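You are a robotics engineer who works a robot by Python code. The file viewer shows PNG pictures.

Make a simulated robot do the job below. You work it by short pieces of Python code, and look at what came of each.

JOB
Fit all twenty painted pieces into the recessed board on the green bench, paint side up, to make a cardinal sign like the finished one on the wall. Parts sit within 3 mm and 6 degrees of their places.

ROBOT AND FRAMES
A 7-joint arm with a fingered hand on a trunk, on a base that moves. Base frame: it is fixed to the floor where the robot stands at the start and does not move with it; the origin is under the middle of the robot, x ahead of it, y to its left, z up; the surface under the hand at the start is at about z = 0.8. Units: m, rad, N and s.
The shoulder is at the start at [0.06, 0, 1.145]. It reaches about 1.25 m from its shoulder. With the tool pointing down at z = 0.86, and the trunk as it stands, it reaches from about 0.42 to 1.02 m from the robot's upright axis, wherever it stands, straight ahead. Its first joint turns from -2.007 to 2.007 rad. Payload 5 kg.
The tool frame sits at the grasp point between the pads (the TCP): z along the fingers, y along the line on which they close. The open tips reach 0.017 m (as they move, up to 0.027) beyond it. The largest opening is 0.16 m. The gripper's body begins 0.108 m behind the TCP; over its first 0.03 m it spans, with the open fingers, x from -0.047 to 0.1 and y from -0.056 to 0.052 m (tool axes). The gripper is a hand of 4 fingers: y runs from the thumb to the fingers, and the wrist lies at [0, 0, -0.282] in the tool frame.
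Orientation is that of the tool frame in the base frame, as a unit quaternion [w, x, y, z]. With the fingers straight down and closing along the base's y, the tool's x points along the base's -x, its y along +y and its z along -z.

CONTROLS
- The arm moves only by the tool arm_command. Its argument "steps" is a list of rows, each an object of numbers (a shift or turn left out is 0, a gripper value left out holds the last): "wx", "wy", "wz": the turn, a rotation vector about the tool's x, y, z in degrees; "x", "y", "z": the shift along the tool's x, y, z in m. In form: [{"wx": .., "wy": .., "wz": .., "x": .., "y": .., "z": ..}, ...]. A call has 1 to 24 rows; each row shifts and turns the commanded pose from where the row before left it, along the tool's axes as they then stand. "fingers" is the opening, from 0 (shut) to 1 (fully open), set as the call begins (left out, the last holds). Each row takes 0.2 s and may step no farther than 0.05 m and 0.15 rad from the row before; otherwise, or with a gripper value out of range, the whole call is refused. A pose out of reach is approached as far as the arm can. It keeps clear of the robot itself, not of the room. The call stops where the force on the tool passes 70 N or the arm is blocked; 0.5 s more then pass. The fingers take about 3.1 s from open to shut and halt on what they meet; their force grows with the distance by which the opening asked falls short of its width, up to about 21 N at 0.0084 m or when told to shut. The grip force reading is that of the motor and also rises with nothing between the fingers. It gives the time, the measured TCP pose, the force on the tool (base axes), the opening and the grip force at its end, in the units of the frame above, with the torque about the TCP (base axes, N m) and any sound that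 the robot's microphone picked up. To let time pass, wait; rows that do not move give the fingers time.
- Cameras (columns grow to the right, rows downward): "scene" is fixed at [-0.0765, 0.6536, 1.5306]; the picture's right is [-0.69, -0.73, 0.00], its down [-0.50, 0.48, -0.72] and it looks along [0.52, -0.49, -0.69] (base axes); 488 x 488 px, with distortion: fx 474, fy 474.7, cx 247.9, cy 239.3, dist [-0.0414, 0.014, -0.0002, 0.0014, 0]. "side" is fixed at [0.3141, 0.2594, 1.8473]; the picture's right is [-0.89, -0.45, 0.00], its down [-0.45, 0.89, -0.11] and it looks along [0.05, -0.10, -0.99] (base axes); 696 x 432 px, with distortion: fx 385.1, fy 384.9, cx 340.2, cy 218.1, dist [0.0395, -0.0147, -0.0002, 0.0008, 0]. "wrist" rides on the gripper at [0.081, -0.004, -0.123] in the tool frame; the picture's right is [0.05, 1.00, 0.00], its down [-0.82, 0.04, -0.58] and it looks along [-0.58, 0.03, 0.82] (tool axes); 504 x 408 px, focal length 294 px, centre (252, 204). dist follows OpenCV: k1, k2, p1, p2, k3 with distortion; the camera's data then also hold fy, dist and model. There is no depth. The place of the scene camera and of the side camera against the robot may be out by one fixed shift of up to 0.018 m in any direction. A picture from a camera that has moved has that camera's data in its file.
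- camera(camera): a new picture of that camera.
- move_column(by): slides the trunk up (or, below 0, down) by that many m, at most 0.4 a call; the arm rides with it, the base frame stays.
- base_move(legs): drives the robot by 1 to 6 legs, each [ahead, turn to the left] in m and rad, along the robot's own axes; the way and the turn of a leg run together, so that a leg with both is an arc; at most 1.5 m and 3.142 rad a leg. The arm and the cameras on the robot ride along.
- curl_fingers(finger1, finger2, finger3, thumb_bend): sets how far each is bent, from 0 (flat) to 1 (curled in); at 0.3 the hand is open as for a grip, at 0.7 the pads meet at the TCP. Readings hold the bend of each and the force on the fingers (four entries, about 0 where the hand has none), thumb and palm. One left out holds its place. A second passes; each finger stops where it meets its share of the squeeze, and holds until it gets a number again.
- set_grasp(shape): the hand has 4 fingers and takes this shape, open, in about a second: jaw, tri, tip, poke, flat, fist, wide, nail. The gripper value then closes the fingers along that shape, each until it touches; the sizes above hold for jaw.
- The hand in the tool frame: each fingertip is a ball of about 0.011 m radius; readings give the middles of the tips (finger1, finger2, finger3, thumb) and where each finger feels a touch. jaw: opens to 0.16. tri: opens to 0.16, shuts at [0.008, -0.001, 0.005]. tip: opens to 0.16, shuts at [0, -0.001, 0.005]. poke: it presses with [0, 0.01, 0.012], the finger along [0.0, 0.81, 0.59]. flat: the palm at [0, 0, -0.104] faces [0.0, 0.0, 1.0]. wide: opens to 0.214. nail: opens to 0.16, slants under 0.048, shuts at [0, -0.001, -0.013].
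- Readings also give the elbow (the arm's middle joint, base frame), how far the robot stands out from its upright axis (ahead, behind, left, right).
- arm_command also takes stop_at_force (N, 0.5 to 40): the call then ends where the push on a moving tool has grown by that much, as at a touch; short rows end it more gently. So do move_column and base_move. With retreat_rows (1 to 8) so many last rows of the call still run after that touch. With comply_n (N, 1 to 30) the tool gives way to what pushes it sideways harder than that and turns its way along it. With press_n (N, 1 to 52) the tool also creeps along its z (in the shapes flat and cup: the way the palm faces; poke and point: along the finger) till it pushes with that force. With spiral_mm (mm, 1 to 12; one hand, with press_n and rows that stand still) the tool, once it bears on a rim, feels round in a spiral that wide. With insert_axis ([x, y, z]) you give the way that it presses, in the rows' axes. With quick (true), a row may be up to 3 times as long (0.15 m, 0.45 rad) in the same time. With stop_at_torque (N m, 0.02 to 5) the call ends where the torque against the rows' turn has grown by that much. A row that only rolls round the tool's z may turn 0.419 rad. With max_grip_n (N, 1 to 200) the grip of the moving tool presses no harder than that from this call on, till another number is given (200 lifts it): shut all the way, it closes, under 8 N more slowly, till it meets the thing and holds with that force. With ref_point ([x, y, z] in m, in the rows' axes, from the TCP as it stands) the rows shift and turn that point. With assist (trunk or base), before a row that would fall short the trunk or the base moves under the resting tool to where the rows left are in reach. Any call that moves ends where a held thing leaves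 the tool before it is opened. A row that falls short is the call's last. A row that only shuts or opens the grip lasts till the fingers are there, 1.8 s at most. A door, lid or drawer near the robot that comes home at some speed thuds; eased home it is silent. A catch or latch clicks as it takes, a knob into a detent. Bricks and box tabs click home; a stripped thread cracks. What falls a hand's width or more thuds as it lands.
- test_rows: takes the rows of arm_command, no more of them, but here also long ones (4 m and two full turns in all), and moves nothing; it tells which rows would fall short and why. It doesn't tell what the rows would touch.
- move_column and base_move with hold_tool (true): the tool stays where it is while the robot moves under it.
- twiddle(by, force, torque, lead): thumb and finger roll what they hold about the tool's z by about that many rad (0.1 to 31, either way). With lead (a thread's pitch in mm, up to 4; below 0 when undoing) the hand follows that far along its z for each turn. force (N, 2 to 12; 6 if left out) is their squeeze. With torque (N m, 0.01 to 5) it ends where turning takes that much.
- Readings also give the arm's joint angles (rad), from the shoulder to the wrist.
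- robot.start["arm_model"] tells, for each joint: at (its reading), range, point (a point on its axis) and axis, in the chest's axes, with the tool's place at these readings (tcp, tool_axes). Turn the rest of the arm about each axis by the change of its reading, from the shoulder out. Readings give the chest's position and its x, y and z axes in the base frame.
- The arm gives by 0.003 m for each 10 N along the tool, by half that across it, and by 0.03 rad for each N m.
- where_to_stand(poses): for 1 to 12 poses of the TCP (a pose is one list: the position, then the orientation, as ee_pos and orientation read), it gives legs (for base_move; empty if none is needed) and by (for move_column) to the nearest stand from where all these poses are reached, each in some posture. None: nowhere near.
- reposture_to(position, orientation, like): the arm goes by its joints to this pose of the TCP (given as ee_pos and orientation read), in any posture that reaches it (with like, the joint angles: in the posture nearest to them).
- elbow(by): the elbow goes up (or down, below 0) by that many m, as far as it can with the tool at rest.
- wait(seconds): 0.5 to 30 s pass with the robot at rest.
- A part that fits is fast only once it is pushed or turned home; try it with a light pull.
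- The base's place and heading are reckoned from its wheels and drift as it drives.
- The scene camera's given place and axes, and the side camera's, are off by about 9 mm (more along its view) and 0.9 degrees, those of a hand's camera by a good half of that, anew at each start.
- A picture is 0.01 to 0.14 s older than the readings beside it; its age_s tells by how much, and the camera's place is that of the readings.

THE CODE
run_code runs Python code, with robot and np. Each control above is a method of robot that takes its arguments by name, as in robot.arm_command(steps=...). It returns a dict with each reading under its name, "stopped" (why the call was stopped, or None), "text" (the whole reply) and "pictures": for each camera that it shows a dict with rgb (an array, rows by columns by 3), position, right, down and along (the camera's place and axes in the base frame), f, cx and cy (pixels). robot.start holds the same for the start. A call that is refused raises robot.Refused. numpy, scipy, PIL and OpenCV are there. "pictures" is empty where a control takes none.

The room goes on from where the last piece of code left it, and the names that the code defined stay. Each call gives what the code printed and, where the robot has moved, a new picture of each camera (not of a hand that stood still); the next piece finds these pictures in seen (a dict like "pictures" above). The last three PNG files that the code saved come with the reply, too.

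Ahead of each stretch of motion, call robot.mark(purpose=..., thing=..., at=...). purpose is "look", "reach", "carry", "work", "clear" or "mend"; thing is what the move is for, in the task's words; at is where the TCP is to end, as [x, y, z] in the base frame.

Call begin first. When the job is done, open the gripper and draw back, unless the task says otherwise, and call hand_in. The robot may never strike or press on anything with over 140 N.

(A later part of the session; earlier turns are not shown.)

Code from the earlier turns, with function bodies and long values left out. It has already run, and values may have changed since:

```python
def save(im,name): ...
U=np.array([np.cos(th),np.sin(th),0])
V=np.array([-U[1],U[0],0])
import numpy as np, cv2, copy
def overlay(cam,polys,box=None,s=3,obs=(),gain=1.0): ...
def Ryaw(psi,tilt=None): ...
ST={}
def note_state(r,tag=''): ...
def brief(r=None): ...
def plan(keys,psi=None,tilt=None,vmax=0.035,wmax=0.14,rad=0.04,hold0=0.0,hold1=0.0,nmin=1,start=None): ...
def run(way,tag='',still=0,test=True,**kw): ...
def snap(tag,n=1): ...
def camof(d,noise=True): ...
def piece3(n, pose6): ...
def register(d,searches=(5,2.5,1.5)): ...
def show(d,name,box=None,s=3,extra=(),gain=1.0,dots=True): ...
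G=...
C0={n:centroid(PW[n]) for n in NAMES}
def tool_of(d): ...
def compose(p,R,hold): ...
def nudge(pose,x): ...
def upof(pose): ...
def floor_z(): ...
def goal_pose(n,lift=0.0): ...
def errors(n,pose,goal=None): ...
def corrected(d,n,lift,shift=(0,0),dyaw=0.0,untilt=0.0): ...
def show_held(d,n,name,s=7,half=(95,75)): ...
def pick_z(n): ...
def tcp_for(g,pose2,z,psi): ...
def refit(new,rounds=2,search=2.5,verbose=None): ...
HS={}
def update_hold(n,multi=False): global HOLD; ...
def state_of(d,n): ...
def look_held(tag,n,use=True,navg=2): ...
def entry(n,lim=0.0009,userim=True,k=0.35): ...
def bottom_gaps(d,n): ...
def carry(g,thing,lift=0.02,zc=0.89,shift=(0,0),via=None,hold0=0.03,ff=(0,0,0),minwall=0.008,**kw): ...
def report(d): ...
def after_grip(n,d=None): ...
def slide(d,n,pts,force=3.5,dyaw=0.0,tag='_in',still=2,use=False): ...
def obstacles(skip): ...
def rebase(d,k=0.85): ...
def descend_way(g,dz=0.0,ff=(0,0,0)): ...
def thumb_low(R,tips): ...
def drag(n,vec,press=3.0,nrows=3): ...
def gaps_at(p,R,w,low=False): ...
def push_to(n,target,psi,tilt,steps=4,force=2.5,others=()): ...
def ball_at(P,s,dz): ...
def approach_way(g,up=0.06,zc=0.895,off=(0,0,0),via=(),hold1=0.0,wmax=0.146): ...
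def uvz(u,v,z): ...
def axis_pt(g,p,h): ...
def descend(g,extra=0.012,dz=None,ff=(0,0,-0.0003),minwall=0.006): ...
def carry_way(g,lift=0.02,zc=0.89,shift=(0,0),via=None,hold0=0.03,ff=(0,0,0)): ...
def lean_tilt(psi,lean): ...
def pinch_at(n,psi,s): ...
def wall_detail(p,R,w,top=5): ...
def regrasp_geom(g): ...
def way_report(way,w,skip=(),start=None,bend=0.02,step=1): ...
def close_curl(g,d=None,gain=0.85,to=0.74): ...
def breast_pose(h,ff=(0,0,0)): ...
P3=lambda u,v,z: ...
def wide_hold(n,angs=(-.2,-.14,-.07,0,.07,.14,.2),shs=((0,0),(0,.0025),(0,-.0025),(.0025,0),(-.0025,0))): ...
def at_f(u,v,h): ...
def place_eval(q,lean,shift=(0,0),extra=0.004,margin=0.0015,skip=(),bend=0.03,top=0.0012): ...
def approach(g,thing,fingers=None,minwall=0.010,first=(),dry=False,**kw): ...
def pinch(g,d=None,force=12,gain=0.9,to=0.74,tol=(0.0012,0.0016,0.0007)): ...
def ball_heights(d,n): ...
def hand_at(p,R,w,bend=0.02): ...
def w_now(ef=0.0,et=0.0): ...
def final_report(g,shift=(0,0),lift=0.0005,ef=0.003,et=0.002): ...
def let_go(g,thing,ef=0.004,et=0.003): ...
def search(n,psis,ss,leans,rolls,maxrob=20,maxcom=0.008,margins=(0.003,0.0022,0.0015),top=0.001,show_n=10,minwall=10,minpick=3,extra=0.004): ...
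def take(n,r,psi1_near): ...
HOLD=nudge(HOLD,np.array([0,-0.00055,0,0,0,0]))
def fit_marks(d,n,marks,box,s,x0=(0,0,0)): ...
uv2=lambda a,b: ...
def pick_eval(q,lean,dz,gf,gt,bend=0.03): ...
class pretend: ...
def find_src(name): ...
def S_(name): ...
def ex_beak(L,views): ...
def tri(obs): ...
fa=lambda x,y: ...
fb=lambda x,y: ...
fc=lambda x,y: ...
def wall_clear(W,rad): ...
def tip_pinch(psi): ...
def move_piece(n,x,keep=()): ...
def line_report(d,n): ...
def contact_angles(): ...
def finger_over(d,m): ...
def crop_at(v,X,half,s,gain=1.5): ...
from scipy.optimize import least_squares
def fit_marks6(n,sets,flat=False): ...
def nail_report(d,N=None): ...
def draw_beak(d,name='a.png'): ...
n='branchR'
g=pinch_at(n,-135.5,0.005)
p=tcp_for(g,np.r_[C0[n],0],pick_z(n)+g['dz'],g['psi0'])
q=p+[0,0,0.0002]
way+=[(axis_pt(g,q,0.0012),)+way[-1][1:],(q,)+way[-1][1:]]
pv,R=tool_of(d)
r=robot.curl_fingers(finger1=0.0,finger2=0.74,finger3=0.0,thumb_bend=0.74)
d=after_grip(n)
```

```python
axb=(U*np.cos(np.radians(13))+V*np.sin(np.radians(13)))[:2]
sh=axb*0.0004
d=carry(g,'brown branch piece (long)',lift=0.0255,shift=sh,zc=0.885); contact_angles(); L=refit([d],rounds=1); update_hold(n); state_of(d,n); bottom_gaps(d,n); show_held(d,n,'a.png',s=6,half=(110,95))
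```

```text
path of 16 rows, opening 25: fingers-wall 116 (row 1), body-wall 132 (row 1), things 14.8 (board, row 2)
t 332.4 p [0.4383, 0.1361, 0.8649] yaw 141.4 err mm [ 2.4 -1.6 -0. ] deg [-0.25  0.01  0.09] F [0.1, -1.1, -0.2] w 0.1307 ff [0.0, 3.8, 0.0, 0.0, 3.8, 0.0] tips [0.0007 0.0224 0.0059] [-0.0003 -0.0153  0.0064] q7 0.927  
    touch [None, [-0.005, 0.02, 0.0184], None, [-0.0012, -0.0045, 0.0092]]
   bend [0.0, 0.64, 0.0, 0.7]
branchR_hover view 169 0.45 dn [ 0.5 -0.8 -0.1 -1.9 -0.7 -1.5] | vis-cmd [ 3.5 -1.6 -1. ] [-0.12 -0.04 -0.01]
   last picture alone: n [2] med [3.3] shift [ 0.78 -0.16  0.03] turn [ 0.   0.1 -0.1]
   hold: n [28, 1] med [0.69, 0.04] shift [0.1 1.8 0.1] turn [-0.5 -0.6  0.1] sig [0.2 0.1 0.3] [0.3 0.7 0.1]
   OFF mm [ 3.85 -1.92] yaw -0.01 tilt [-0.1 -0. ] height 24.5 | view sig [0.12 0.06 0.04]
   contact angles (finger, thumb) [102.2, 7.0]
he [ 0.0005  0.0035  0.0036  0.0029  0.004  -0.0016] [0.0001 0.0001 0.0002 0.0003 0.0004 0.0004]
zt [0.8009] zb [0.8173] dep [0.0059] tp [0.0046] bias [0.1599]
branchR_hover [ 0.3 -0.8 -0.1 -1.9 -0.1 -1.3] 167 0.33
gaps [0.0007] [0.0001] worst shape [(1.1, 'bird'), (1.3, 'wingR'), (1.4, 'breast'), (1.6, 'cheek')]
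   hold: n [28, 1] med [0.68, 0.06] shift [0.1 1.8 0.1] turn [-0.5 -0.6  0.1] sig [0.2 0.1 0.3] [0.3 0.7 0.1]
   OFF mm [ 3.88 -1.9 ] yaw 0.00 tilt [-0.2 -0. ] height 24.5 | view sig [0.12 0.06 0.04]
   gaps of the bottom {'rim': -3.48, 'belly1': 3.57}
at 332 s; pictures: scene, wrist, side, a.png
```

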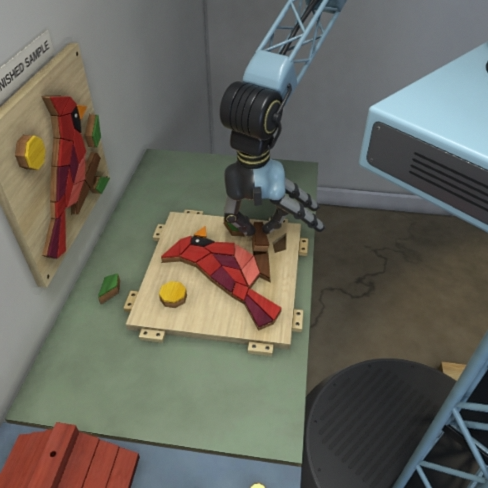

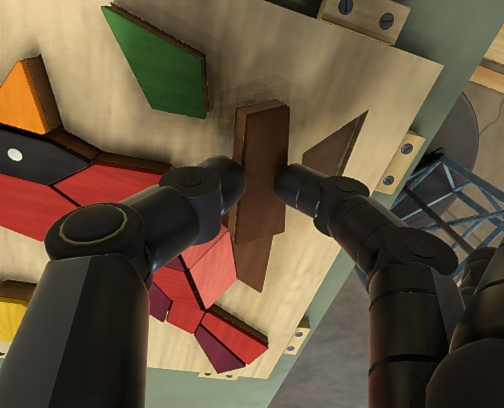

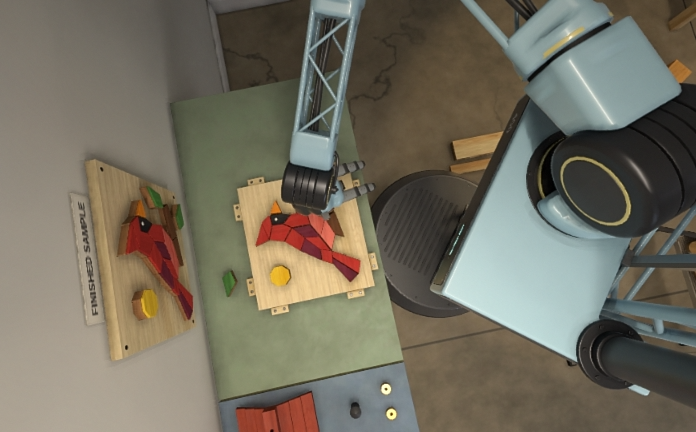

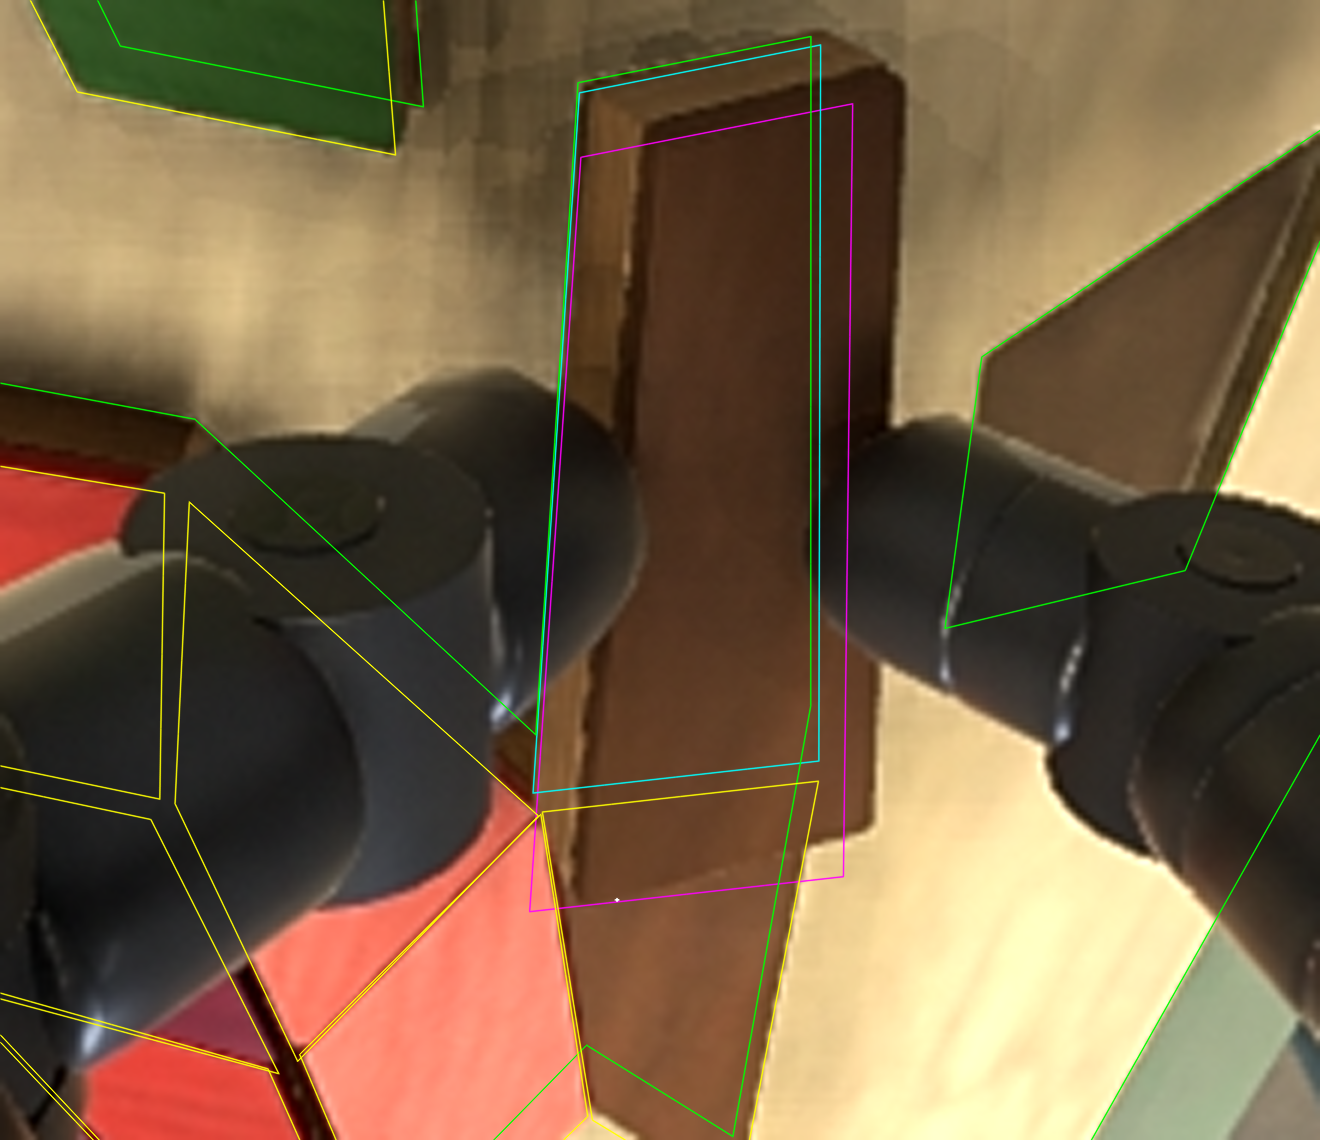

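```python
S_('fit_hold'); S_('update_hold'); S_('wide_hold'); S_('look_held'); S_('nudge'); S_('relative'); S_('errors'); S_('tool_goal'); S_('bottom_gaps')
box=(215,85,315,260); save(overlay(camof(d),[],box,8,(),2.2),'a.png')
```

```text
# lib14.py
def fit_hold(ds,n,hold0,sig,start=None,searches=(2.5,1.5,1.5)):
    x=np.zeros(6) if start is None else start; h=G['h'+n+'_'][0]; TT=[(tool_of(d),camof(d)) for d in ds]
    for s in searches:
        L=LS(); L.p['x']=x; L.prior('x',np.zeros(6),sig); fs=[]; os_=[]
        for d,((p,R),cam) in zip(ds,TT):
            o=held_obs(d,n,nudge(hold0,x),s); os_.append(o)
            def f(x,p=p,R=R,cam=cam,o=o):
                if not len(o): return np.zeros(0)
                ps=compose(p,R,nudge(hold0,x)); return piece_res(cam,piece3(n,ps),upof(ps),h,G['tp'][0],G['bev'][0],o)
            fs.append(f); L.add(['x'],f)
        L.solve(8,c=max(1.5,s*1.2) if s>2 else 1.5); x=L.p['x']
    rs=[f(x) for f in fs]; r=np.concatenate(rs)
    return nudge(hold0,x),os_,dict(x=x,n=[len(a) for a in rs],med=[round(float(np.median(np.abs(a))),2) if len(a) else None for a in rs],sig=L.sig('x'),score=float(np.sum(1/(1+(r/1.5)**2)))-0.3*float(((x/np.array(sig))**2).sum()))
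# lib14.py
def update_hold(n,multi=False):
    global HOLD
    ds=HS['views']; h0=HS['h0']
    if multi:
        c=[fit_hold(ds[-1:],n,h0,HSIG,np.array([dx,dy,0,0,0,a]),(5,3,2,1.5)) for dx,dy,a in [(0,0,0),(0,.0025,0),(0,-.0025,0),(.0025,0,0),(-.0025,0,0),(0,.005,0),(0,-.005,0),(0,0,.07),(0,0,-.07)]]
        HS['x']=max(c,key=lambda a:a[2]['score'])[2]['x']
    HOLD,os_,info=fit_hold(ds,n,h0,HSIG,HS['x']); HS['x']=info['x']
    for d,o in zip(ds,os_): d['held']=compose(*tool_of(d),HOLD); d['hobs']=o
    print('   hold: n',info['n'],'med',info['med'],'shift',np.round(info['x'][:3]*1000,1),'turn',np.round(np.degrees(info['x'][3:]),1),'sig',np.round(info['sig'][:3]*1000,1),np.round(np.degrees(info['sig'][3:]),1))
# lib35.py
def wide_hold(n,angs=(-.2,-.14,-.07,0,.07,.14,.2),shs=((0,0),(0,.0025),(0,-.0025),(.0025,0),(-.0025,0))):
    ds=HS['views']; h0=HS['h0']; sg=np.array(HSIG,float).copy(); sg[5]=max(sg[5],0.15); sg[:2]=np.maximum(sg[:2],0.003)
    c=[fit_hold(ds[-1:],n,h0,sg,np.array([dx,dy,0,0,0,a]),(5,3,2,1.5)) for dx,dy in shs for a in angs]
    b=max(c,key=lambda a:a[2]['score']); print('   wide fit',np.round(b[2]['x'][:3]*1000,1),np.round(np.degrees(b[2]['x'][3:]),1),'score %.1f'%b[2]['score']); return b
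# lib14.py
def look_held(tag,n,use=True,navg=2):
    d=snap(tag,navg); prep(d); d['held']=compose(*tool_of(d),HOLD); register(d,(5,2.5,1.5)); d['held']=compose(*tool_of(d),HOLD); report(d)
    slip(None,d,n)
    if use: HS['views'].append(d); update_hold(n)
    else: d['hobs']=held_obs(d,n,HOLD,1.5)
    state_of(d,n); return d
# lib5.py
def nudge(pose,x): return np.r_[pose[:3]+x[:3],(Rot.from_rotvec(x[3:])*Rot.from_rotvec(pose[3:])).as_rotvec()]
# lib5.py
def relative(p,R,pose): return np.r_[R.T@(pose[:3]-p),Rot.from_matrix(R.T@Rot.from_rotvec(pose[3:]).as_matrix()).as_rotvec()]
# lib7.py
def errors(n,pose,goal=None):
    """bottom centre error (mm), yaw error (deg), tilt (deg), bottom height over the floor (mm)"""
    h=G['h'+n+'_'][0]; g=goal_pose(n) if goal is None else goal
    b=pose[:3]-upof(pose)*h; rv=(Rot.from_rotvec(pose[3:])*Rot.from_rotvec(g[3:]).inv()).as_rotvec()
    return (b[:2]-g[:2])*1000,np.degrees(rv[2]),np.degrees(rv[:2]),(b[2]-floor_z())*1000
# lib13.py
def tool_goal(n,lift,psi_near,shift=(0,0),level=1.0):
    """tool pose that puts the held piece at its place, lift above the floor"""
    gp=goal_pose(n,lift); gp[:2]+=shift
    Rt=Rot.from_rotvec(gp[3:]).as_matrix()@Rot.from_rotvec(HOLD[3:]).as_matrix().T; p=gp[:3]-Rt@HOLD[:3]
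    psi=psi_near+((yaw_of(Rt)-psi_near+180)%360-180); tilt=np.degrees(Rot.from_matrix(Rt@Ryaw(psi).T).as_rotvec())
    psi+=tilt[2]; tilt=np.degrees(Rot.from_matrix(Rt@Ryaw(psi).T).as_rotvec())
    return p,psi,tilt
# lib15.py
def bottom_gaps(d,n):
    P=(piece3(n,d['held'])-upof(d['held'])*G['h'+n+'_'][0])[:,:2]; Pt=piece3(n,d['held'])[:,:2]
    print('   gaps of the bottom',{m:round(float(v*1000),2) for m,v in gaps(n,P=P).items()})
at 332 s; pictures: a.png
```

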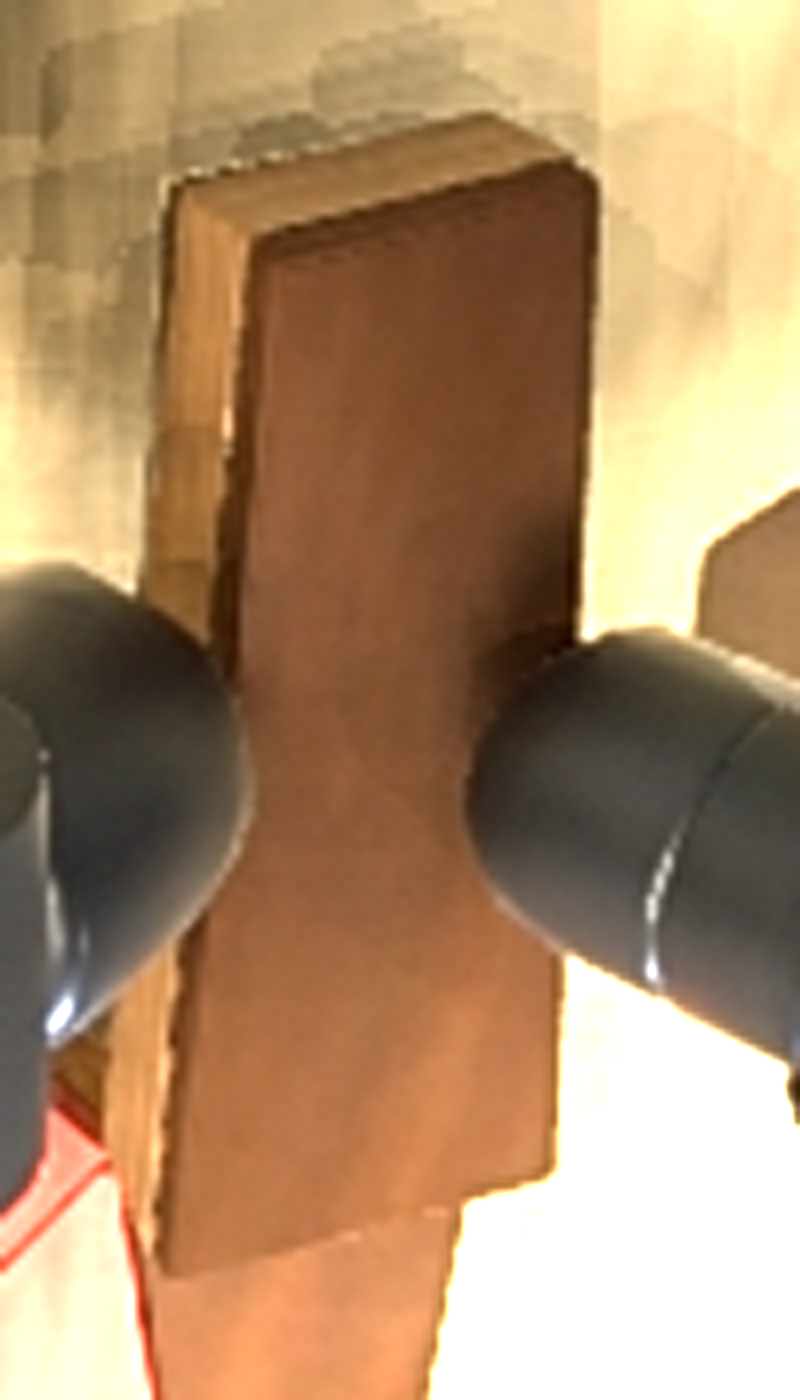

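```python
h=G['h'+n+'_'][0]; cam=camof(d); pT,RT=tool_of(d); H0=HOLD.copy()
M=[((1,0),(2,0),[(597,230),(589,450),(581,610),(563,980),(556,1140)]),((0,0),(1,0),[(200,1270),(320,1238),(480,1196),(530,1181)]),((3,0),(0,0),[(266,300),(254,500),(242,640),(203,960),(180,1200)]),
   ((2,0),(3,0),[(300,250),(420,220),(540,187)]),((3,.0046),(0,.0046),[(243,300),(228,470),(211,620),(180,970),(163,1200)]),((2,.0046),(3,.0046),[(300,222),(420,190),(540,162)]),
   ((3,h),(0,h),[(166,230),(155,380),(140,570),(108,1050),(104,1120)]),((2,h),(3,h),[(220,170),(340,145),(460,117)])]
def fm(x):
    ps=compose(pT,RT,nudge(H0,x)); P=piece3(n,ps); up=upof(ps); out=[]
    for (i,a),(j,b),mk in M:
        A_,B_=cam.proj(np.array([P[i]-up*a,P[j]-up*b])); e=(B_-A_)/np.linalg.norm(B_-A_); uv=(np.array(mk,float)+.5)/8-.5+[215,85]
        out.append((uv-A_)@np.array([-e[1],e[0]]))
    return np.concatenate(out)
rr=least_squares(fm,np.array([0,0.004,0.005,0.3,0,0]),x_scale=[.001]*3+[.02]*3); xs=rr.x; print(np.round(xs[:3]*1000,1),np.round(np.degrees(xs[3:]),1),np.round(rr.fun,1))
HOLD=nudge(H0,xs); HS.update(views=[d],h0=HOLD.copy(),x=np.zeros(6)); d['held']=compose(pT,RT,HOLD); update_hold(n); state_of(d,n); show_held(d,n,'a.png',s=6,half=(110,95))
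def corners(d,n):
    P=piece3(n,d['held']); B=P-upof(d['held'])*G['h'+n+'_'][0]; Pg=piece3(n,goal_pose(n))
    print('   bottom corners over the floor',np.round((B[:,2]-floor_z())*1000,1),'from their places (u,v)',np.round(np.c_[(B-Pg)@U,(B-Pg)@V]*1000,1).tolist())
corners(d,n)
Pt=(piece3(n,d['held'])-pT)@RT; print('top corners in tool',np.round(Pt*1000,1)); print('tips',ST['tips'])
```

```text
[0.2 5.2 4.6] [16.6 -2.3  2. ] [ 0.2  0.3  0.2 -0.2 -0.3 -0.6 -0.2  0.3  0.3  0.5 -0.5 -0.7  0.2  0.2 -0.  -0.3 -0.2  0.  -0.1  0.3  0.1 -0.5  0.4  0.4 -0.1  0.5  0.4  0.5 -0.2 -0.4  0.5
 -0.3 -0.6]
   hold: n [11] med [0.29] shift [-0.3  0.1 -0. ] turn [-0.7 -0.5  0.3] sig [0.6 0.1 0.5] [0.6 1.1 0.2]
   OFF mm [ 3.38 -1.59] yaw -1.50 tilt [14.  -7.9] height 20.9 | view sig [0.12 0.06 0.04]
   bottom corners over the floor [25.8 17.3 15.6 21.4] from their places (u,v) [[3.7, 1.9], [2.6, 2.7], [3.0, 1.1], [3.8, 0.6]]
top corners in tool [[-42.2  -5.9   4.7]
 [-39.2  23.   15. ]
 [ 34.4  17.6  21.3]
 [ 30.6  -1.7  14.2]]
tips [[ 0.03    0.1251 -0.0163]
 [ 0.0007  0.0224  0.0059]
 [-0.0304  0.1262 -0.0158]
 [-0.0003 -0.0153  0.0064]]
at 332 s; pictures: a.png
```

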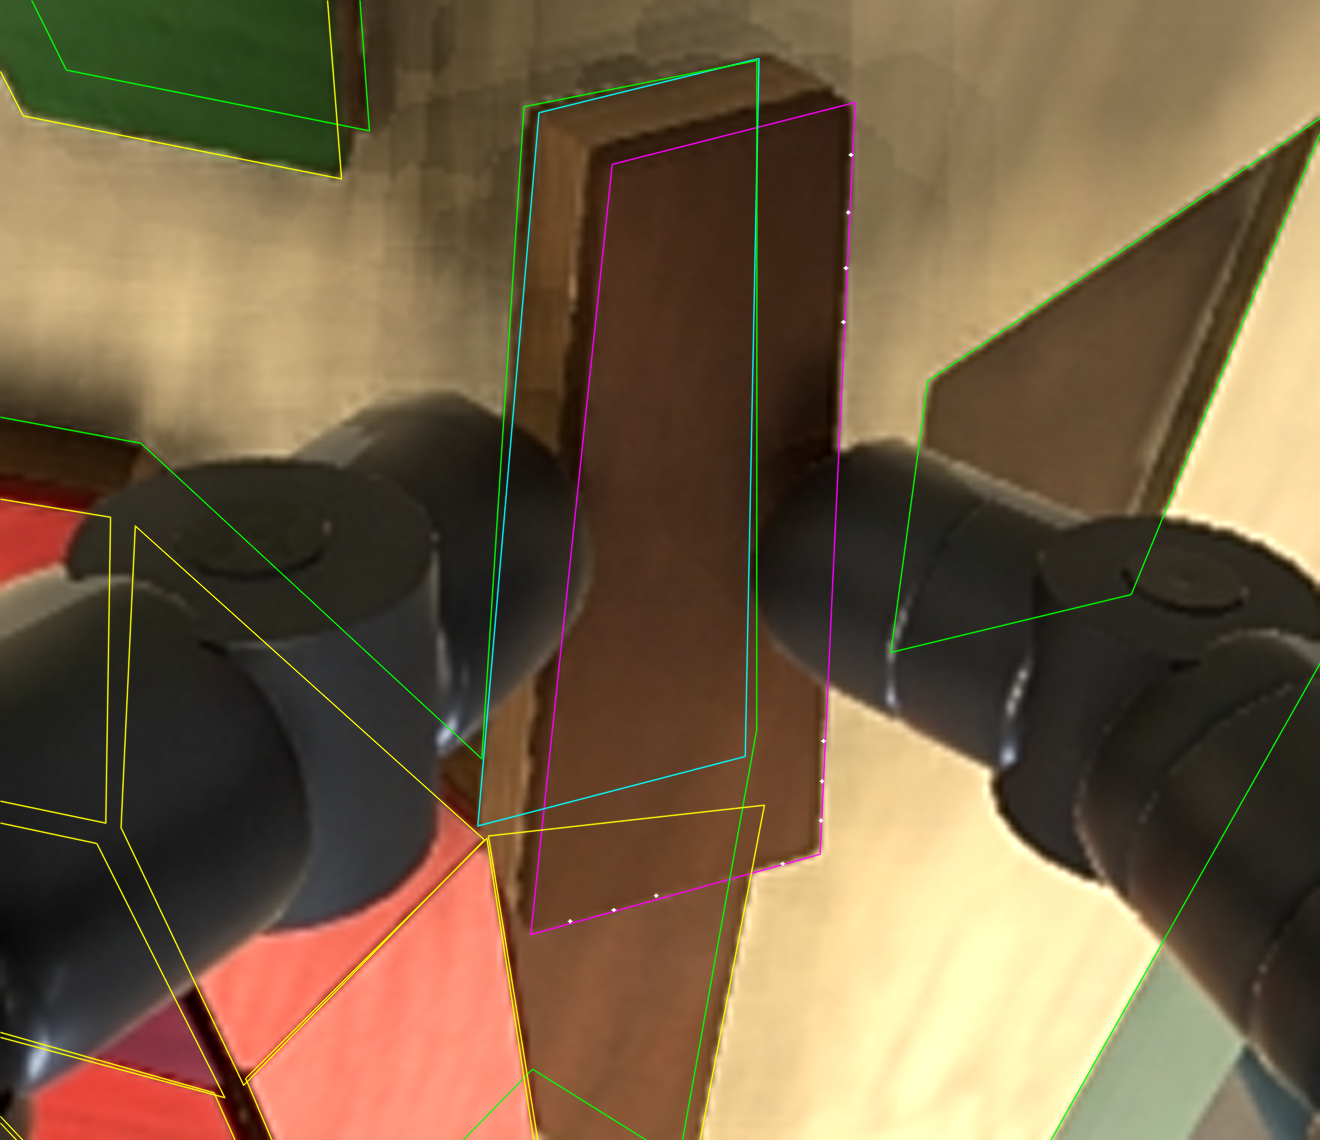

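```python
S_('w_now')
HOLD=nudge(H0,xs); HS.update(views=[d],h0=HOLD.copy(),x=np.zeros(6)); d['held']=compose(pT,RT,HOLD); corners(d,n)
print(w_now(0,0),w_now(0.003,0.003))
TN=np.array([[0.0085,-0.0175,0.0205],[-0.0085,-0.0175,0.0205]])
for un in (1.0,0.8,0.6,0.4):
    for lift in (0.002,0.004):
        cp,psi,tilt=corrected(d,n,lift,(0,0),0,un); off=pT-d['cp']; R_=Ryaw(psi,tilt); p_=cp+off
        ps=compose(p_,R_@d['cR'].T@RT,HOLD); B_=piece3(n,ps)-upof(ps)*h
        print('untilt',un,'lift',lift,'corners',np.round((B_[:,2]-floor_z())*1000,1),'nail over board',np.round(((TN@R_.T+p_)[:,2].min()-G['zb'][0])*1000,1),'hand tilt',np.round(Ryaw(psi).T@tilt,1))
        way_report([(p_,psi,tilt)],w_now(0.003,0.003),skip=(n,'board'),start=(p_+[0,0,0.02],psi,tilt))
```

```text
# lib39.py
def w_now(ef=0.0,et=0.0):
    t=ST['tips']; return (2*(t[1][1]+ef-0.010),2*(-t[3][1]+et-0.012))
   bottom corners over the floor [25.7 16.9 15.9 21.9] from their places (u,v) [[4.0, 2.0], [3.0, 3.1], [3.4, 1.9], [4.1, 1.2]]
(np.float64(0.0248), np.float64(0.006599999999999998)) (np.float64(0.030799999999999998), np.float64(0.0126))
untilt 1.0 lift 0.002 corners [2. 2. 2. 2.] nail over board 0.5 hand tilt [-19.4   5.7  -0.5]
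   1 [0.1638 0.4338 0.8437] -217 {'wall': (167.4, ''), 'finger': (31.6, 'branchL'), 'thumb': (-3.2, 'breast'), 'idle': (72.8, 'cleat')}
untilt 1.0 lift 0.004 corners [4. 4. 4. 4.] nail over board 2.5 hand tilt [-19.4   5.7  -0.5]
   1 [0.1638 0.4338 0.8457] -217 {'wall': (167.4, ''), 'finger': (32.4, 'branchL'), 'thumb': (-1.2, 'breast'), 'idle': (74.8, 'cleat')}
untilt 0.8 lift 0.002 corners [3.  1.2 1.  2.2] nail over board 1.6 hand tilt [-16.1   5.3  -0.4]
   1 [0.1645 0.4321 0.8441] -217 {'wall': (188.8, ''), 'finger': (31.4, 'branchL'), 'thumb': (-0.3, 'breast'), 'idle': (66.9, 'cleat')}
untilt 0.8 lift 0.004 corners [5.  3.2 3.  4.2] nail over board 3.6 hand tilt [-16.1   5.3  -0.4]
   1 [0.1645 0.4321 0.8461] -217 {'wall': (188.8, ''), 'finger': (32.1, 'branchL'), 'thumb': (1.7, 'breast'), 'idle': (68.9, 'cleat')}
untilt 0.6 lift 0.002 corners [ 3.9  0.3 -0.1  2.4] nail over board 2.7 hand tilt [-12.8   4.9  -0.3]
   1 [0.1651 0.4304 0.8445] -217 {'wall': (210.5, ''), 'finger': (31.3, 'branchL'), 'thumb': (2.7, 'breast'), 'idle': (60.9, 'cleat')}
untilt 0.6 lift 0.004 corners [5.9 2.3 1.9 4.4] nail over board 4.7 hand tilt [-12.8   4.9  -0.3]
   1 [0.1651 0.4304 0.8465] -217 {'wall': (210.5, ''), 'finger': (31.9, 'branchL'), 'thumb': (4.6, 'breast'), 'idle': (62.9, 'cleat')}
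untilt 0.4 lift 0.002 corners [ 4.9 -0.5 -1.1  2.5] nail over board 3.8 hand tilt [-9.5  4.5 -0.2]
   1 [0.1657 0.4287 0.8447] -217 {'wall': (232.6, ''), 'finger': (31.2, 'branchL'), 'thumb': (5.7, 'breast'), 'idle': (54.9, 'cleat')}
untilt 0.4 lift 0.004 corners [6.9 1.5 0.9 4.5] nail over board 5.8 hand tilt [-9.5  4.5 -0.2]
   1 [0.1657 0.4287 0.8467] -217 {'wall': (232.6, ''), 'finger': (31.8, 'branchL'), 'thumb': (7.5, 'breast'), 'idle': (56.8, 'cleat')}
at 332 s; pictures: none, as the robot has not moved
```

```python
def held_fit(d,n,use=True):
    """edges of the rolled piece, incl. the sides that show"""
    return None
e0,yw0,tl0,hz0=errors(n,d['held']); way=[]
for f,fz in ((0.2,0.08),(0.5,0.3),(0.8,0.6),(0.96,0.88),(1,1)):
    s_=e0/1000*(1-f)+f*axb*0.002; way.append(corrected(d,n,(hz0*(1-fz)+fz*11.0)/1000,s_,yw0*(1-f),0.75*f))
way_report(way,w_now(),skip=(n,))
robot.mark(purpose='carry',thing='brown branch piece (long)',at=[float(v) for v in corrected(d,n,0.003,(0,0),0,0.75)[0]])
dh=d
r=run(way,n+' level',still=1,stop_at_force=3.5); brief(); print(r['bend'])
d=look_held(n+'_near',n,use=False); corners(d,n); bottom_gaps(d,n); show_held(d,n,'a.png',s=6,half=(110,95))
```

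```text
1 [0.1665 0.4264 0.8641] -218 {'wall': (260.1, ''), 'finger': (31.6, 'board'), 'thumb': (25.6, 'belly1'), 'idle': (63.3, 'cleat')}
   2 [0.1652 0.4279 0.8618] -218 {'wall': (235.6, ''), 'finger': (30.9, 'board'), 'thumb': (21.6, 'belly1'), 'idle': (67.4, 'board')}
   3 [0.164  0.4294 0.8585] -218 {'wall': (211.4, ''), 'finger': (29.1, 'board'), 'thumb': (16.5, 'belly1'), 'idle': (71.5, 'board')}
   4 [0.1633 0.4302 0.8555] -218 {'wall': (198.7, ''), 'finger': (26.9, 'board'), 'thumb': (12.6, 'breast'), 'idle': (73.6, 'board')}
   5 [0.1631 0.4304 0.8542] -217 {'wall': (195.5, ''), 'finger': (25.8, 'board'), 'thumb': (11.0, 'breast'), 'idle': (73.3, 'board')}
t 334.0 p [0.4387, 0.1434, 0.854] yaw 142.0 err mm [ 1.6 -0.7 -0.2] deg [ 0.38 -0.04 -0.25] F [-0.3, -0.3, -0.3] w 0.1307 ff [0.0, 3.8, 0.0, 0.0, 3.8, 0.1] tips [0.0007 0.0224 0.0059] [-0.0003 -0.0153  0.0064] q7 0.852  
    touch [None, [-0.006, 0.0204, 0.0173], None, [-0.0009, -0.0042, 0.0087]]
[0.0, 0.64, 0.0, 0.7]
branchR_near view 169 0.58 dn [-0.4 -0.5  1.3 -0.5  0.3 -0.4] | vis-cmd [ 3.7 -1.3 -0. ] [ 0.34 -0.11 -0.25]
   last picture alone: n [11] med [0.17] shift [-0.22  0.21  0.01] turn [-0.  -0.   0.4]
   OFF mm [ 1.75 -0.71] yaw -0.28 tilt [ 4.1 -2.2] height 12.0 | view sig [0.1  0.06 0.04]
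   bottom corners over the floor [13.4 10.9 10.4 12.1] from their places (u,v) [[1.7, 1.0], [1.5, 1.1], [1.6, 0.7], [1.7, 0.7]]
   gaps of the bottom {'rim': -1.03, 'branchL': 3.79, 'belly1': 2.21}
at 334 s; pictures: scene, wrist, side, a.png
```

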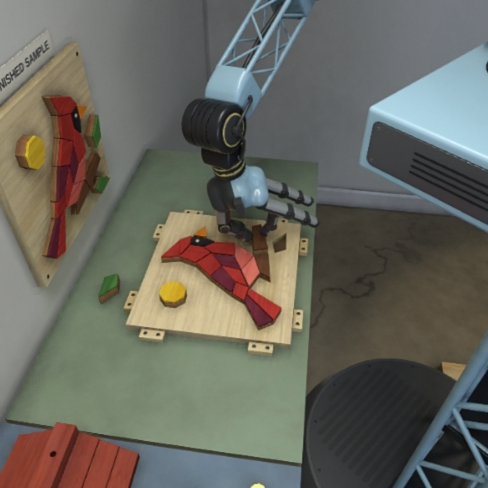

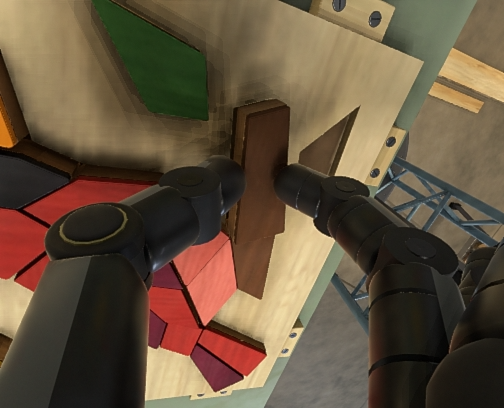

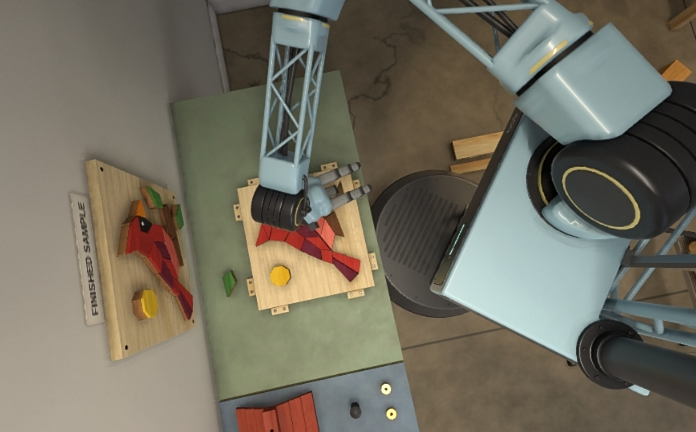

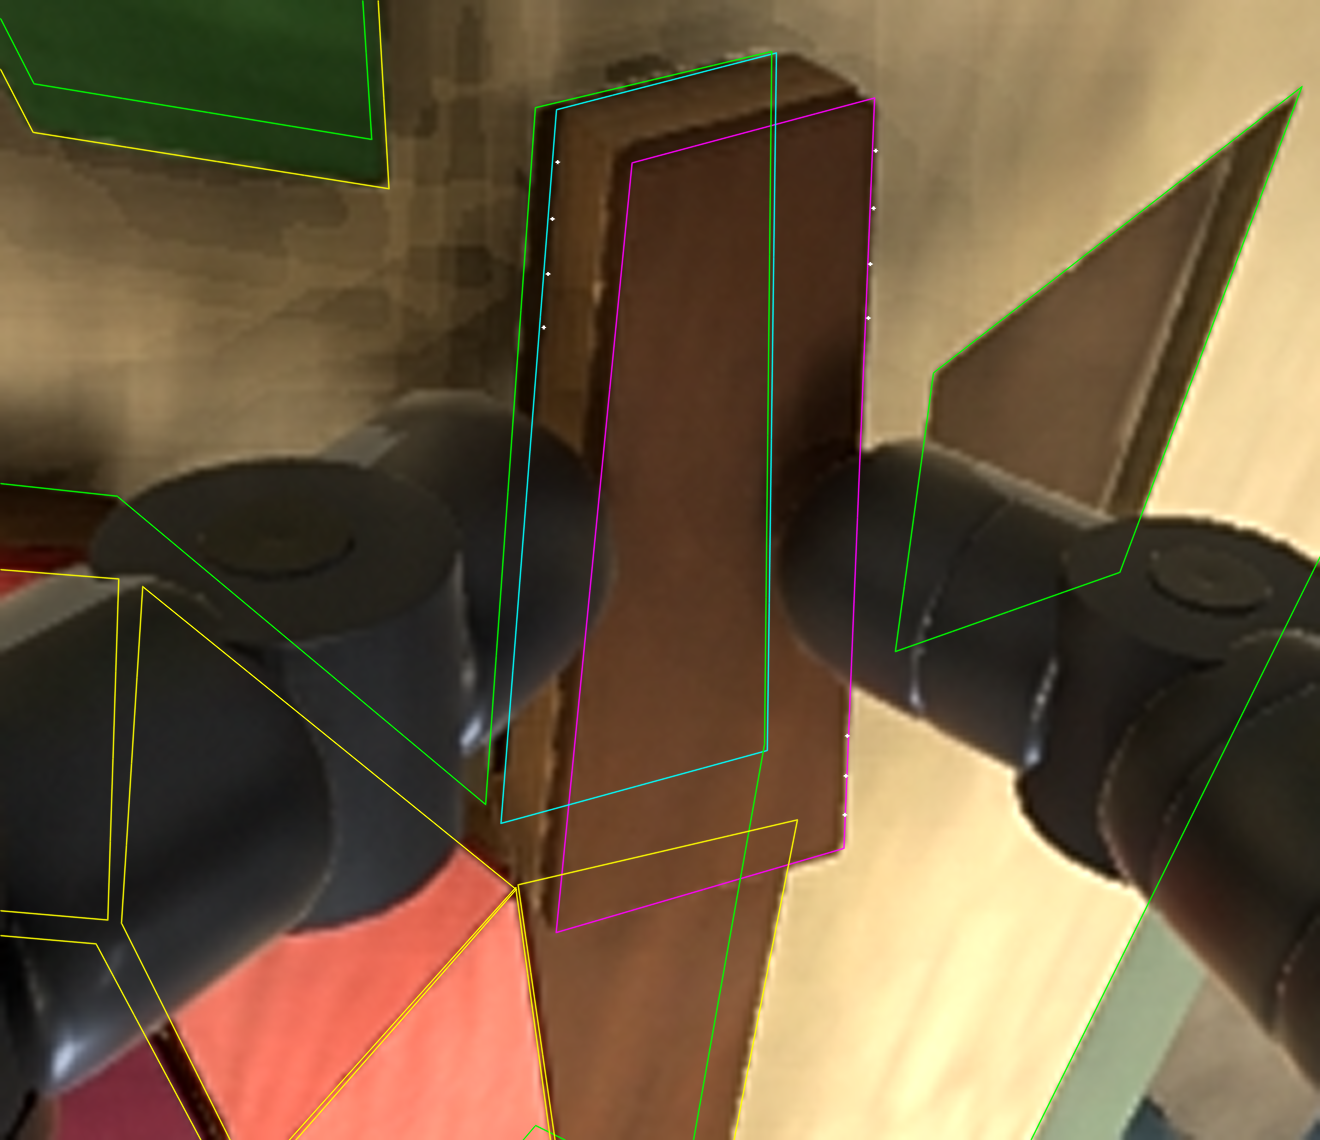

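```python
lat=np.array([-axb[1],axb[0]]); t=-axb*0.25+lat*0.1; print(t)
d=slide(d,n,[(t[0]+0.3,t[1]-0.1,10.5),(t[0]+0.15,t[1],9.0),(t[0]+0.15,t[1],8.5)],force=3,still=1,tag='_near2'); corners(d,n); show_held(d,n,'a.png',s=6,half=(110,95))
```

```text
[-0.1354  0.2327]
t 335.0 p [0.4398, 0.144, 0.8501] yaw 142.7 err mm [ 4.4 -1.1 -0.7] deg [-0.02  0.2   0.19] F [0.0, 0.1, 0.2] w 0.1307 ff [0.1, 3.7, 0.0, 0.0, 3.8, 0.1] tips [0.0007 0.0224 0.0059] [-0.0003 -0.0153  0.0064] q7 0.845  
    touch [None, [-0.0058, 0.0199, 0.0185], None, [-0.0009, -0.0033, 0.009]]
   mean force None
branchR_near2 view 177 0.58 dn [-0.9 -0.3 -0.9 -0.1  1.1 -0.5] | vis-cmd [ 4.2 -1.1  0.1] [-0.08  0.28  0.03]
   last picture alone: n [7] med [0.41] shift [ 0.02  0.2  -0.  ] turn [-0.   0.   0.4]
   OFF mm [0.37 0.19] yaw 0.28 tilt [ 3.7 -1.8] height 8.7 | view sig [0.1  0.06 0.04]
   gaps of the bottom {'rim': 0.29, 'branchL': 2.08, 'belly2': 2.66, 'belly1': 1.36}
   tips over the board (finger, thumb) [22.2, 9.7]
   bottom corners over the floor [10.   7.8  7.2  8.7] from their places (u,v) [[0.1, 0.2], [0.2, 0.3], [0.1, 0.7], [0.0, 0.6]]
at 335 s; pictures: scene, wrist, side, a.png
```

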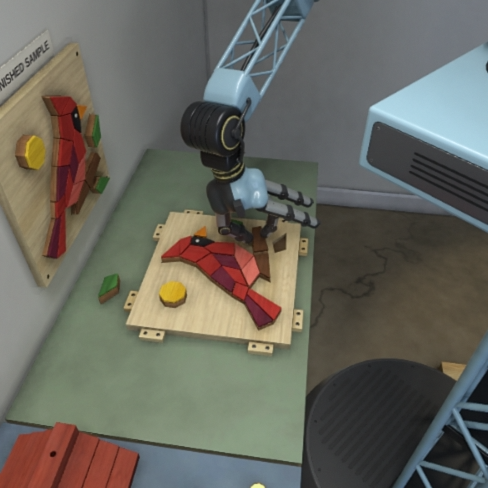

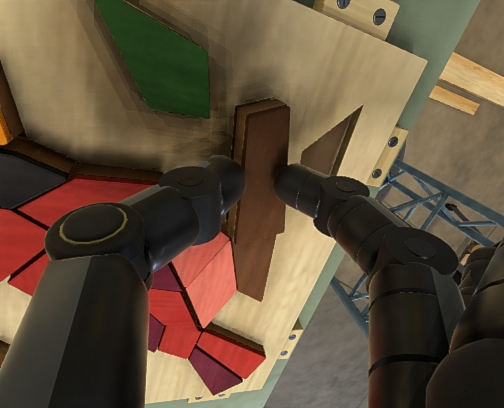

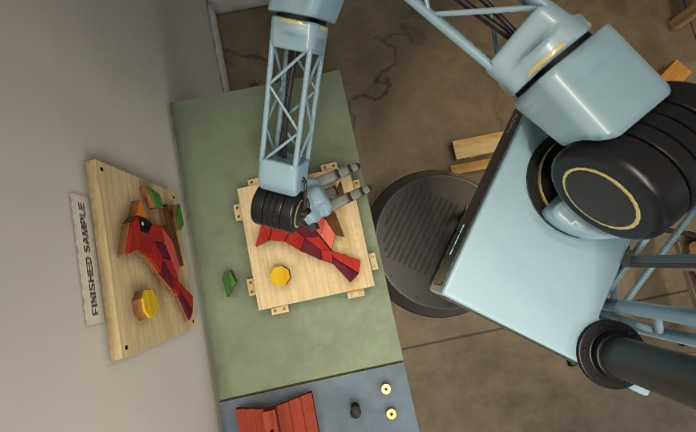

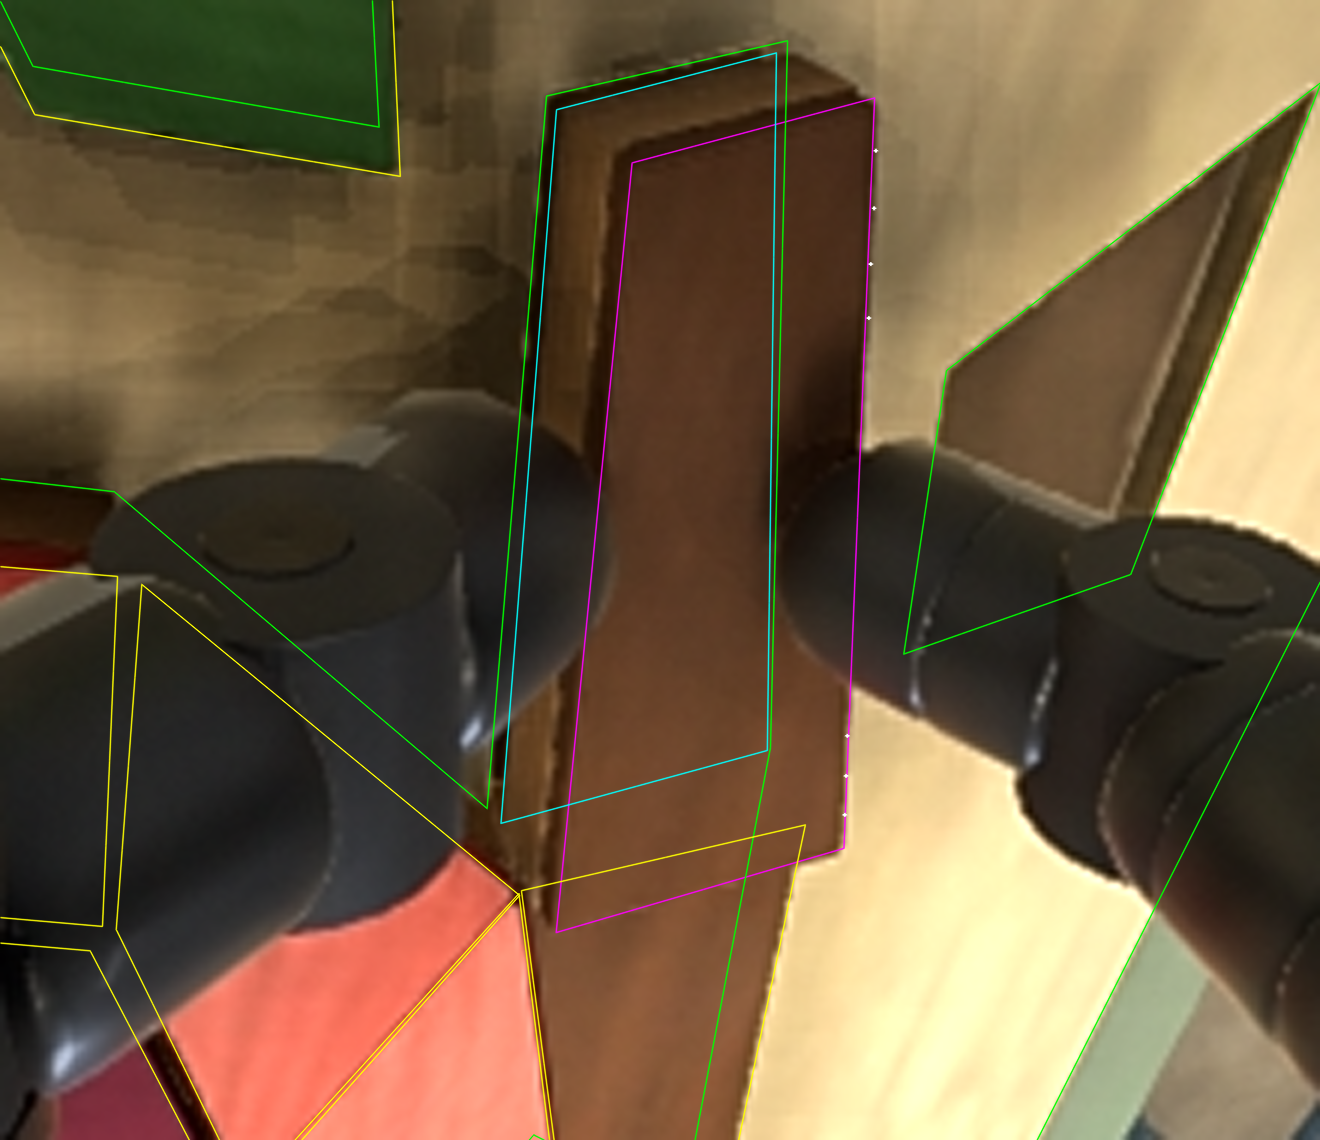

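```python
d=slide(d,n,[(0.15,0.15,7.2),(0.1,0.15,5.2),(0.1,0.15,3.6),(0.1,0.15,2.9)],force=3,still=1,dyaw=0.12); corners(d,n); show_held(d,n,'a.png',s=6,half=(110,95))
p_,R_=tool_of(d); way_report([(p_,ST['psi'],ST['tilt'])],w_now(0.003,0.003),skip=(n,'board'),start=(p_,ST['psi'],ST['tilt']))
```

```text
t 336.2 p [0.4382, 0.1427, 0.8455] yaw 142.7 err mm [ 3.1 -2.3  0.5] deg [-0.02  0.2   0.35] F [-0.3, 0.2, 0.0] w 0.1307 ff [0.0, 3.5, 0.0, 0.1, 4.0, 0.1] tips [0.0007 0.0224 0.0059] [-0.0003 -0.0153  0.0064] q7 0.848  
    touch [None, [-0.0061, 0.0197, 0.0181], None, [-0.0012, -0.0035, 0.0095]]
   mean force None
branchR_in view 174 0.6 dn [-0.4  0.1 -0.4 -0.3  1.7 -0.4] | vis-cmd [ 3.2 -1.1  0.7] [-0.07  0.27  0.15]
   last picture alone: n [7] med [0.24] shift [ 0.01  0.16 -0.  ] turn [-0.   0.   0.3]
   OFF mm [-0.96  0.16] yaw 0.24 tilt [ 3.7 -1.8] height 3.5 | view sig [0.09 0.06 0.04]
   gaps of the bottom {'rim': 0.31, 'branchL': 0.95, 'belly2': 1.8, 'belly1': 1.29}
   tips over the board (finger, thumb) [17.0, 4.4]
   bottom corners over the floor [4.8 2.6 2.  3.5] from their places (u,v) [[-0.7, -0.8], [-0.6, -0.7], [-0.7, -0.4], [-0.8, -0.5]]
   1 [0.164  0.4312 0.8456] -217 {'wall': (194.8, ''), 'finger': (31.2, 'branchL'), 'thumb': (1.8, 'breast'), 'idle': (66.8, 'cleat')}
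at 336 s; pictures: scene, wrist, side, a.png
```

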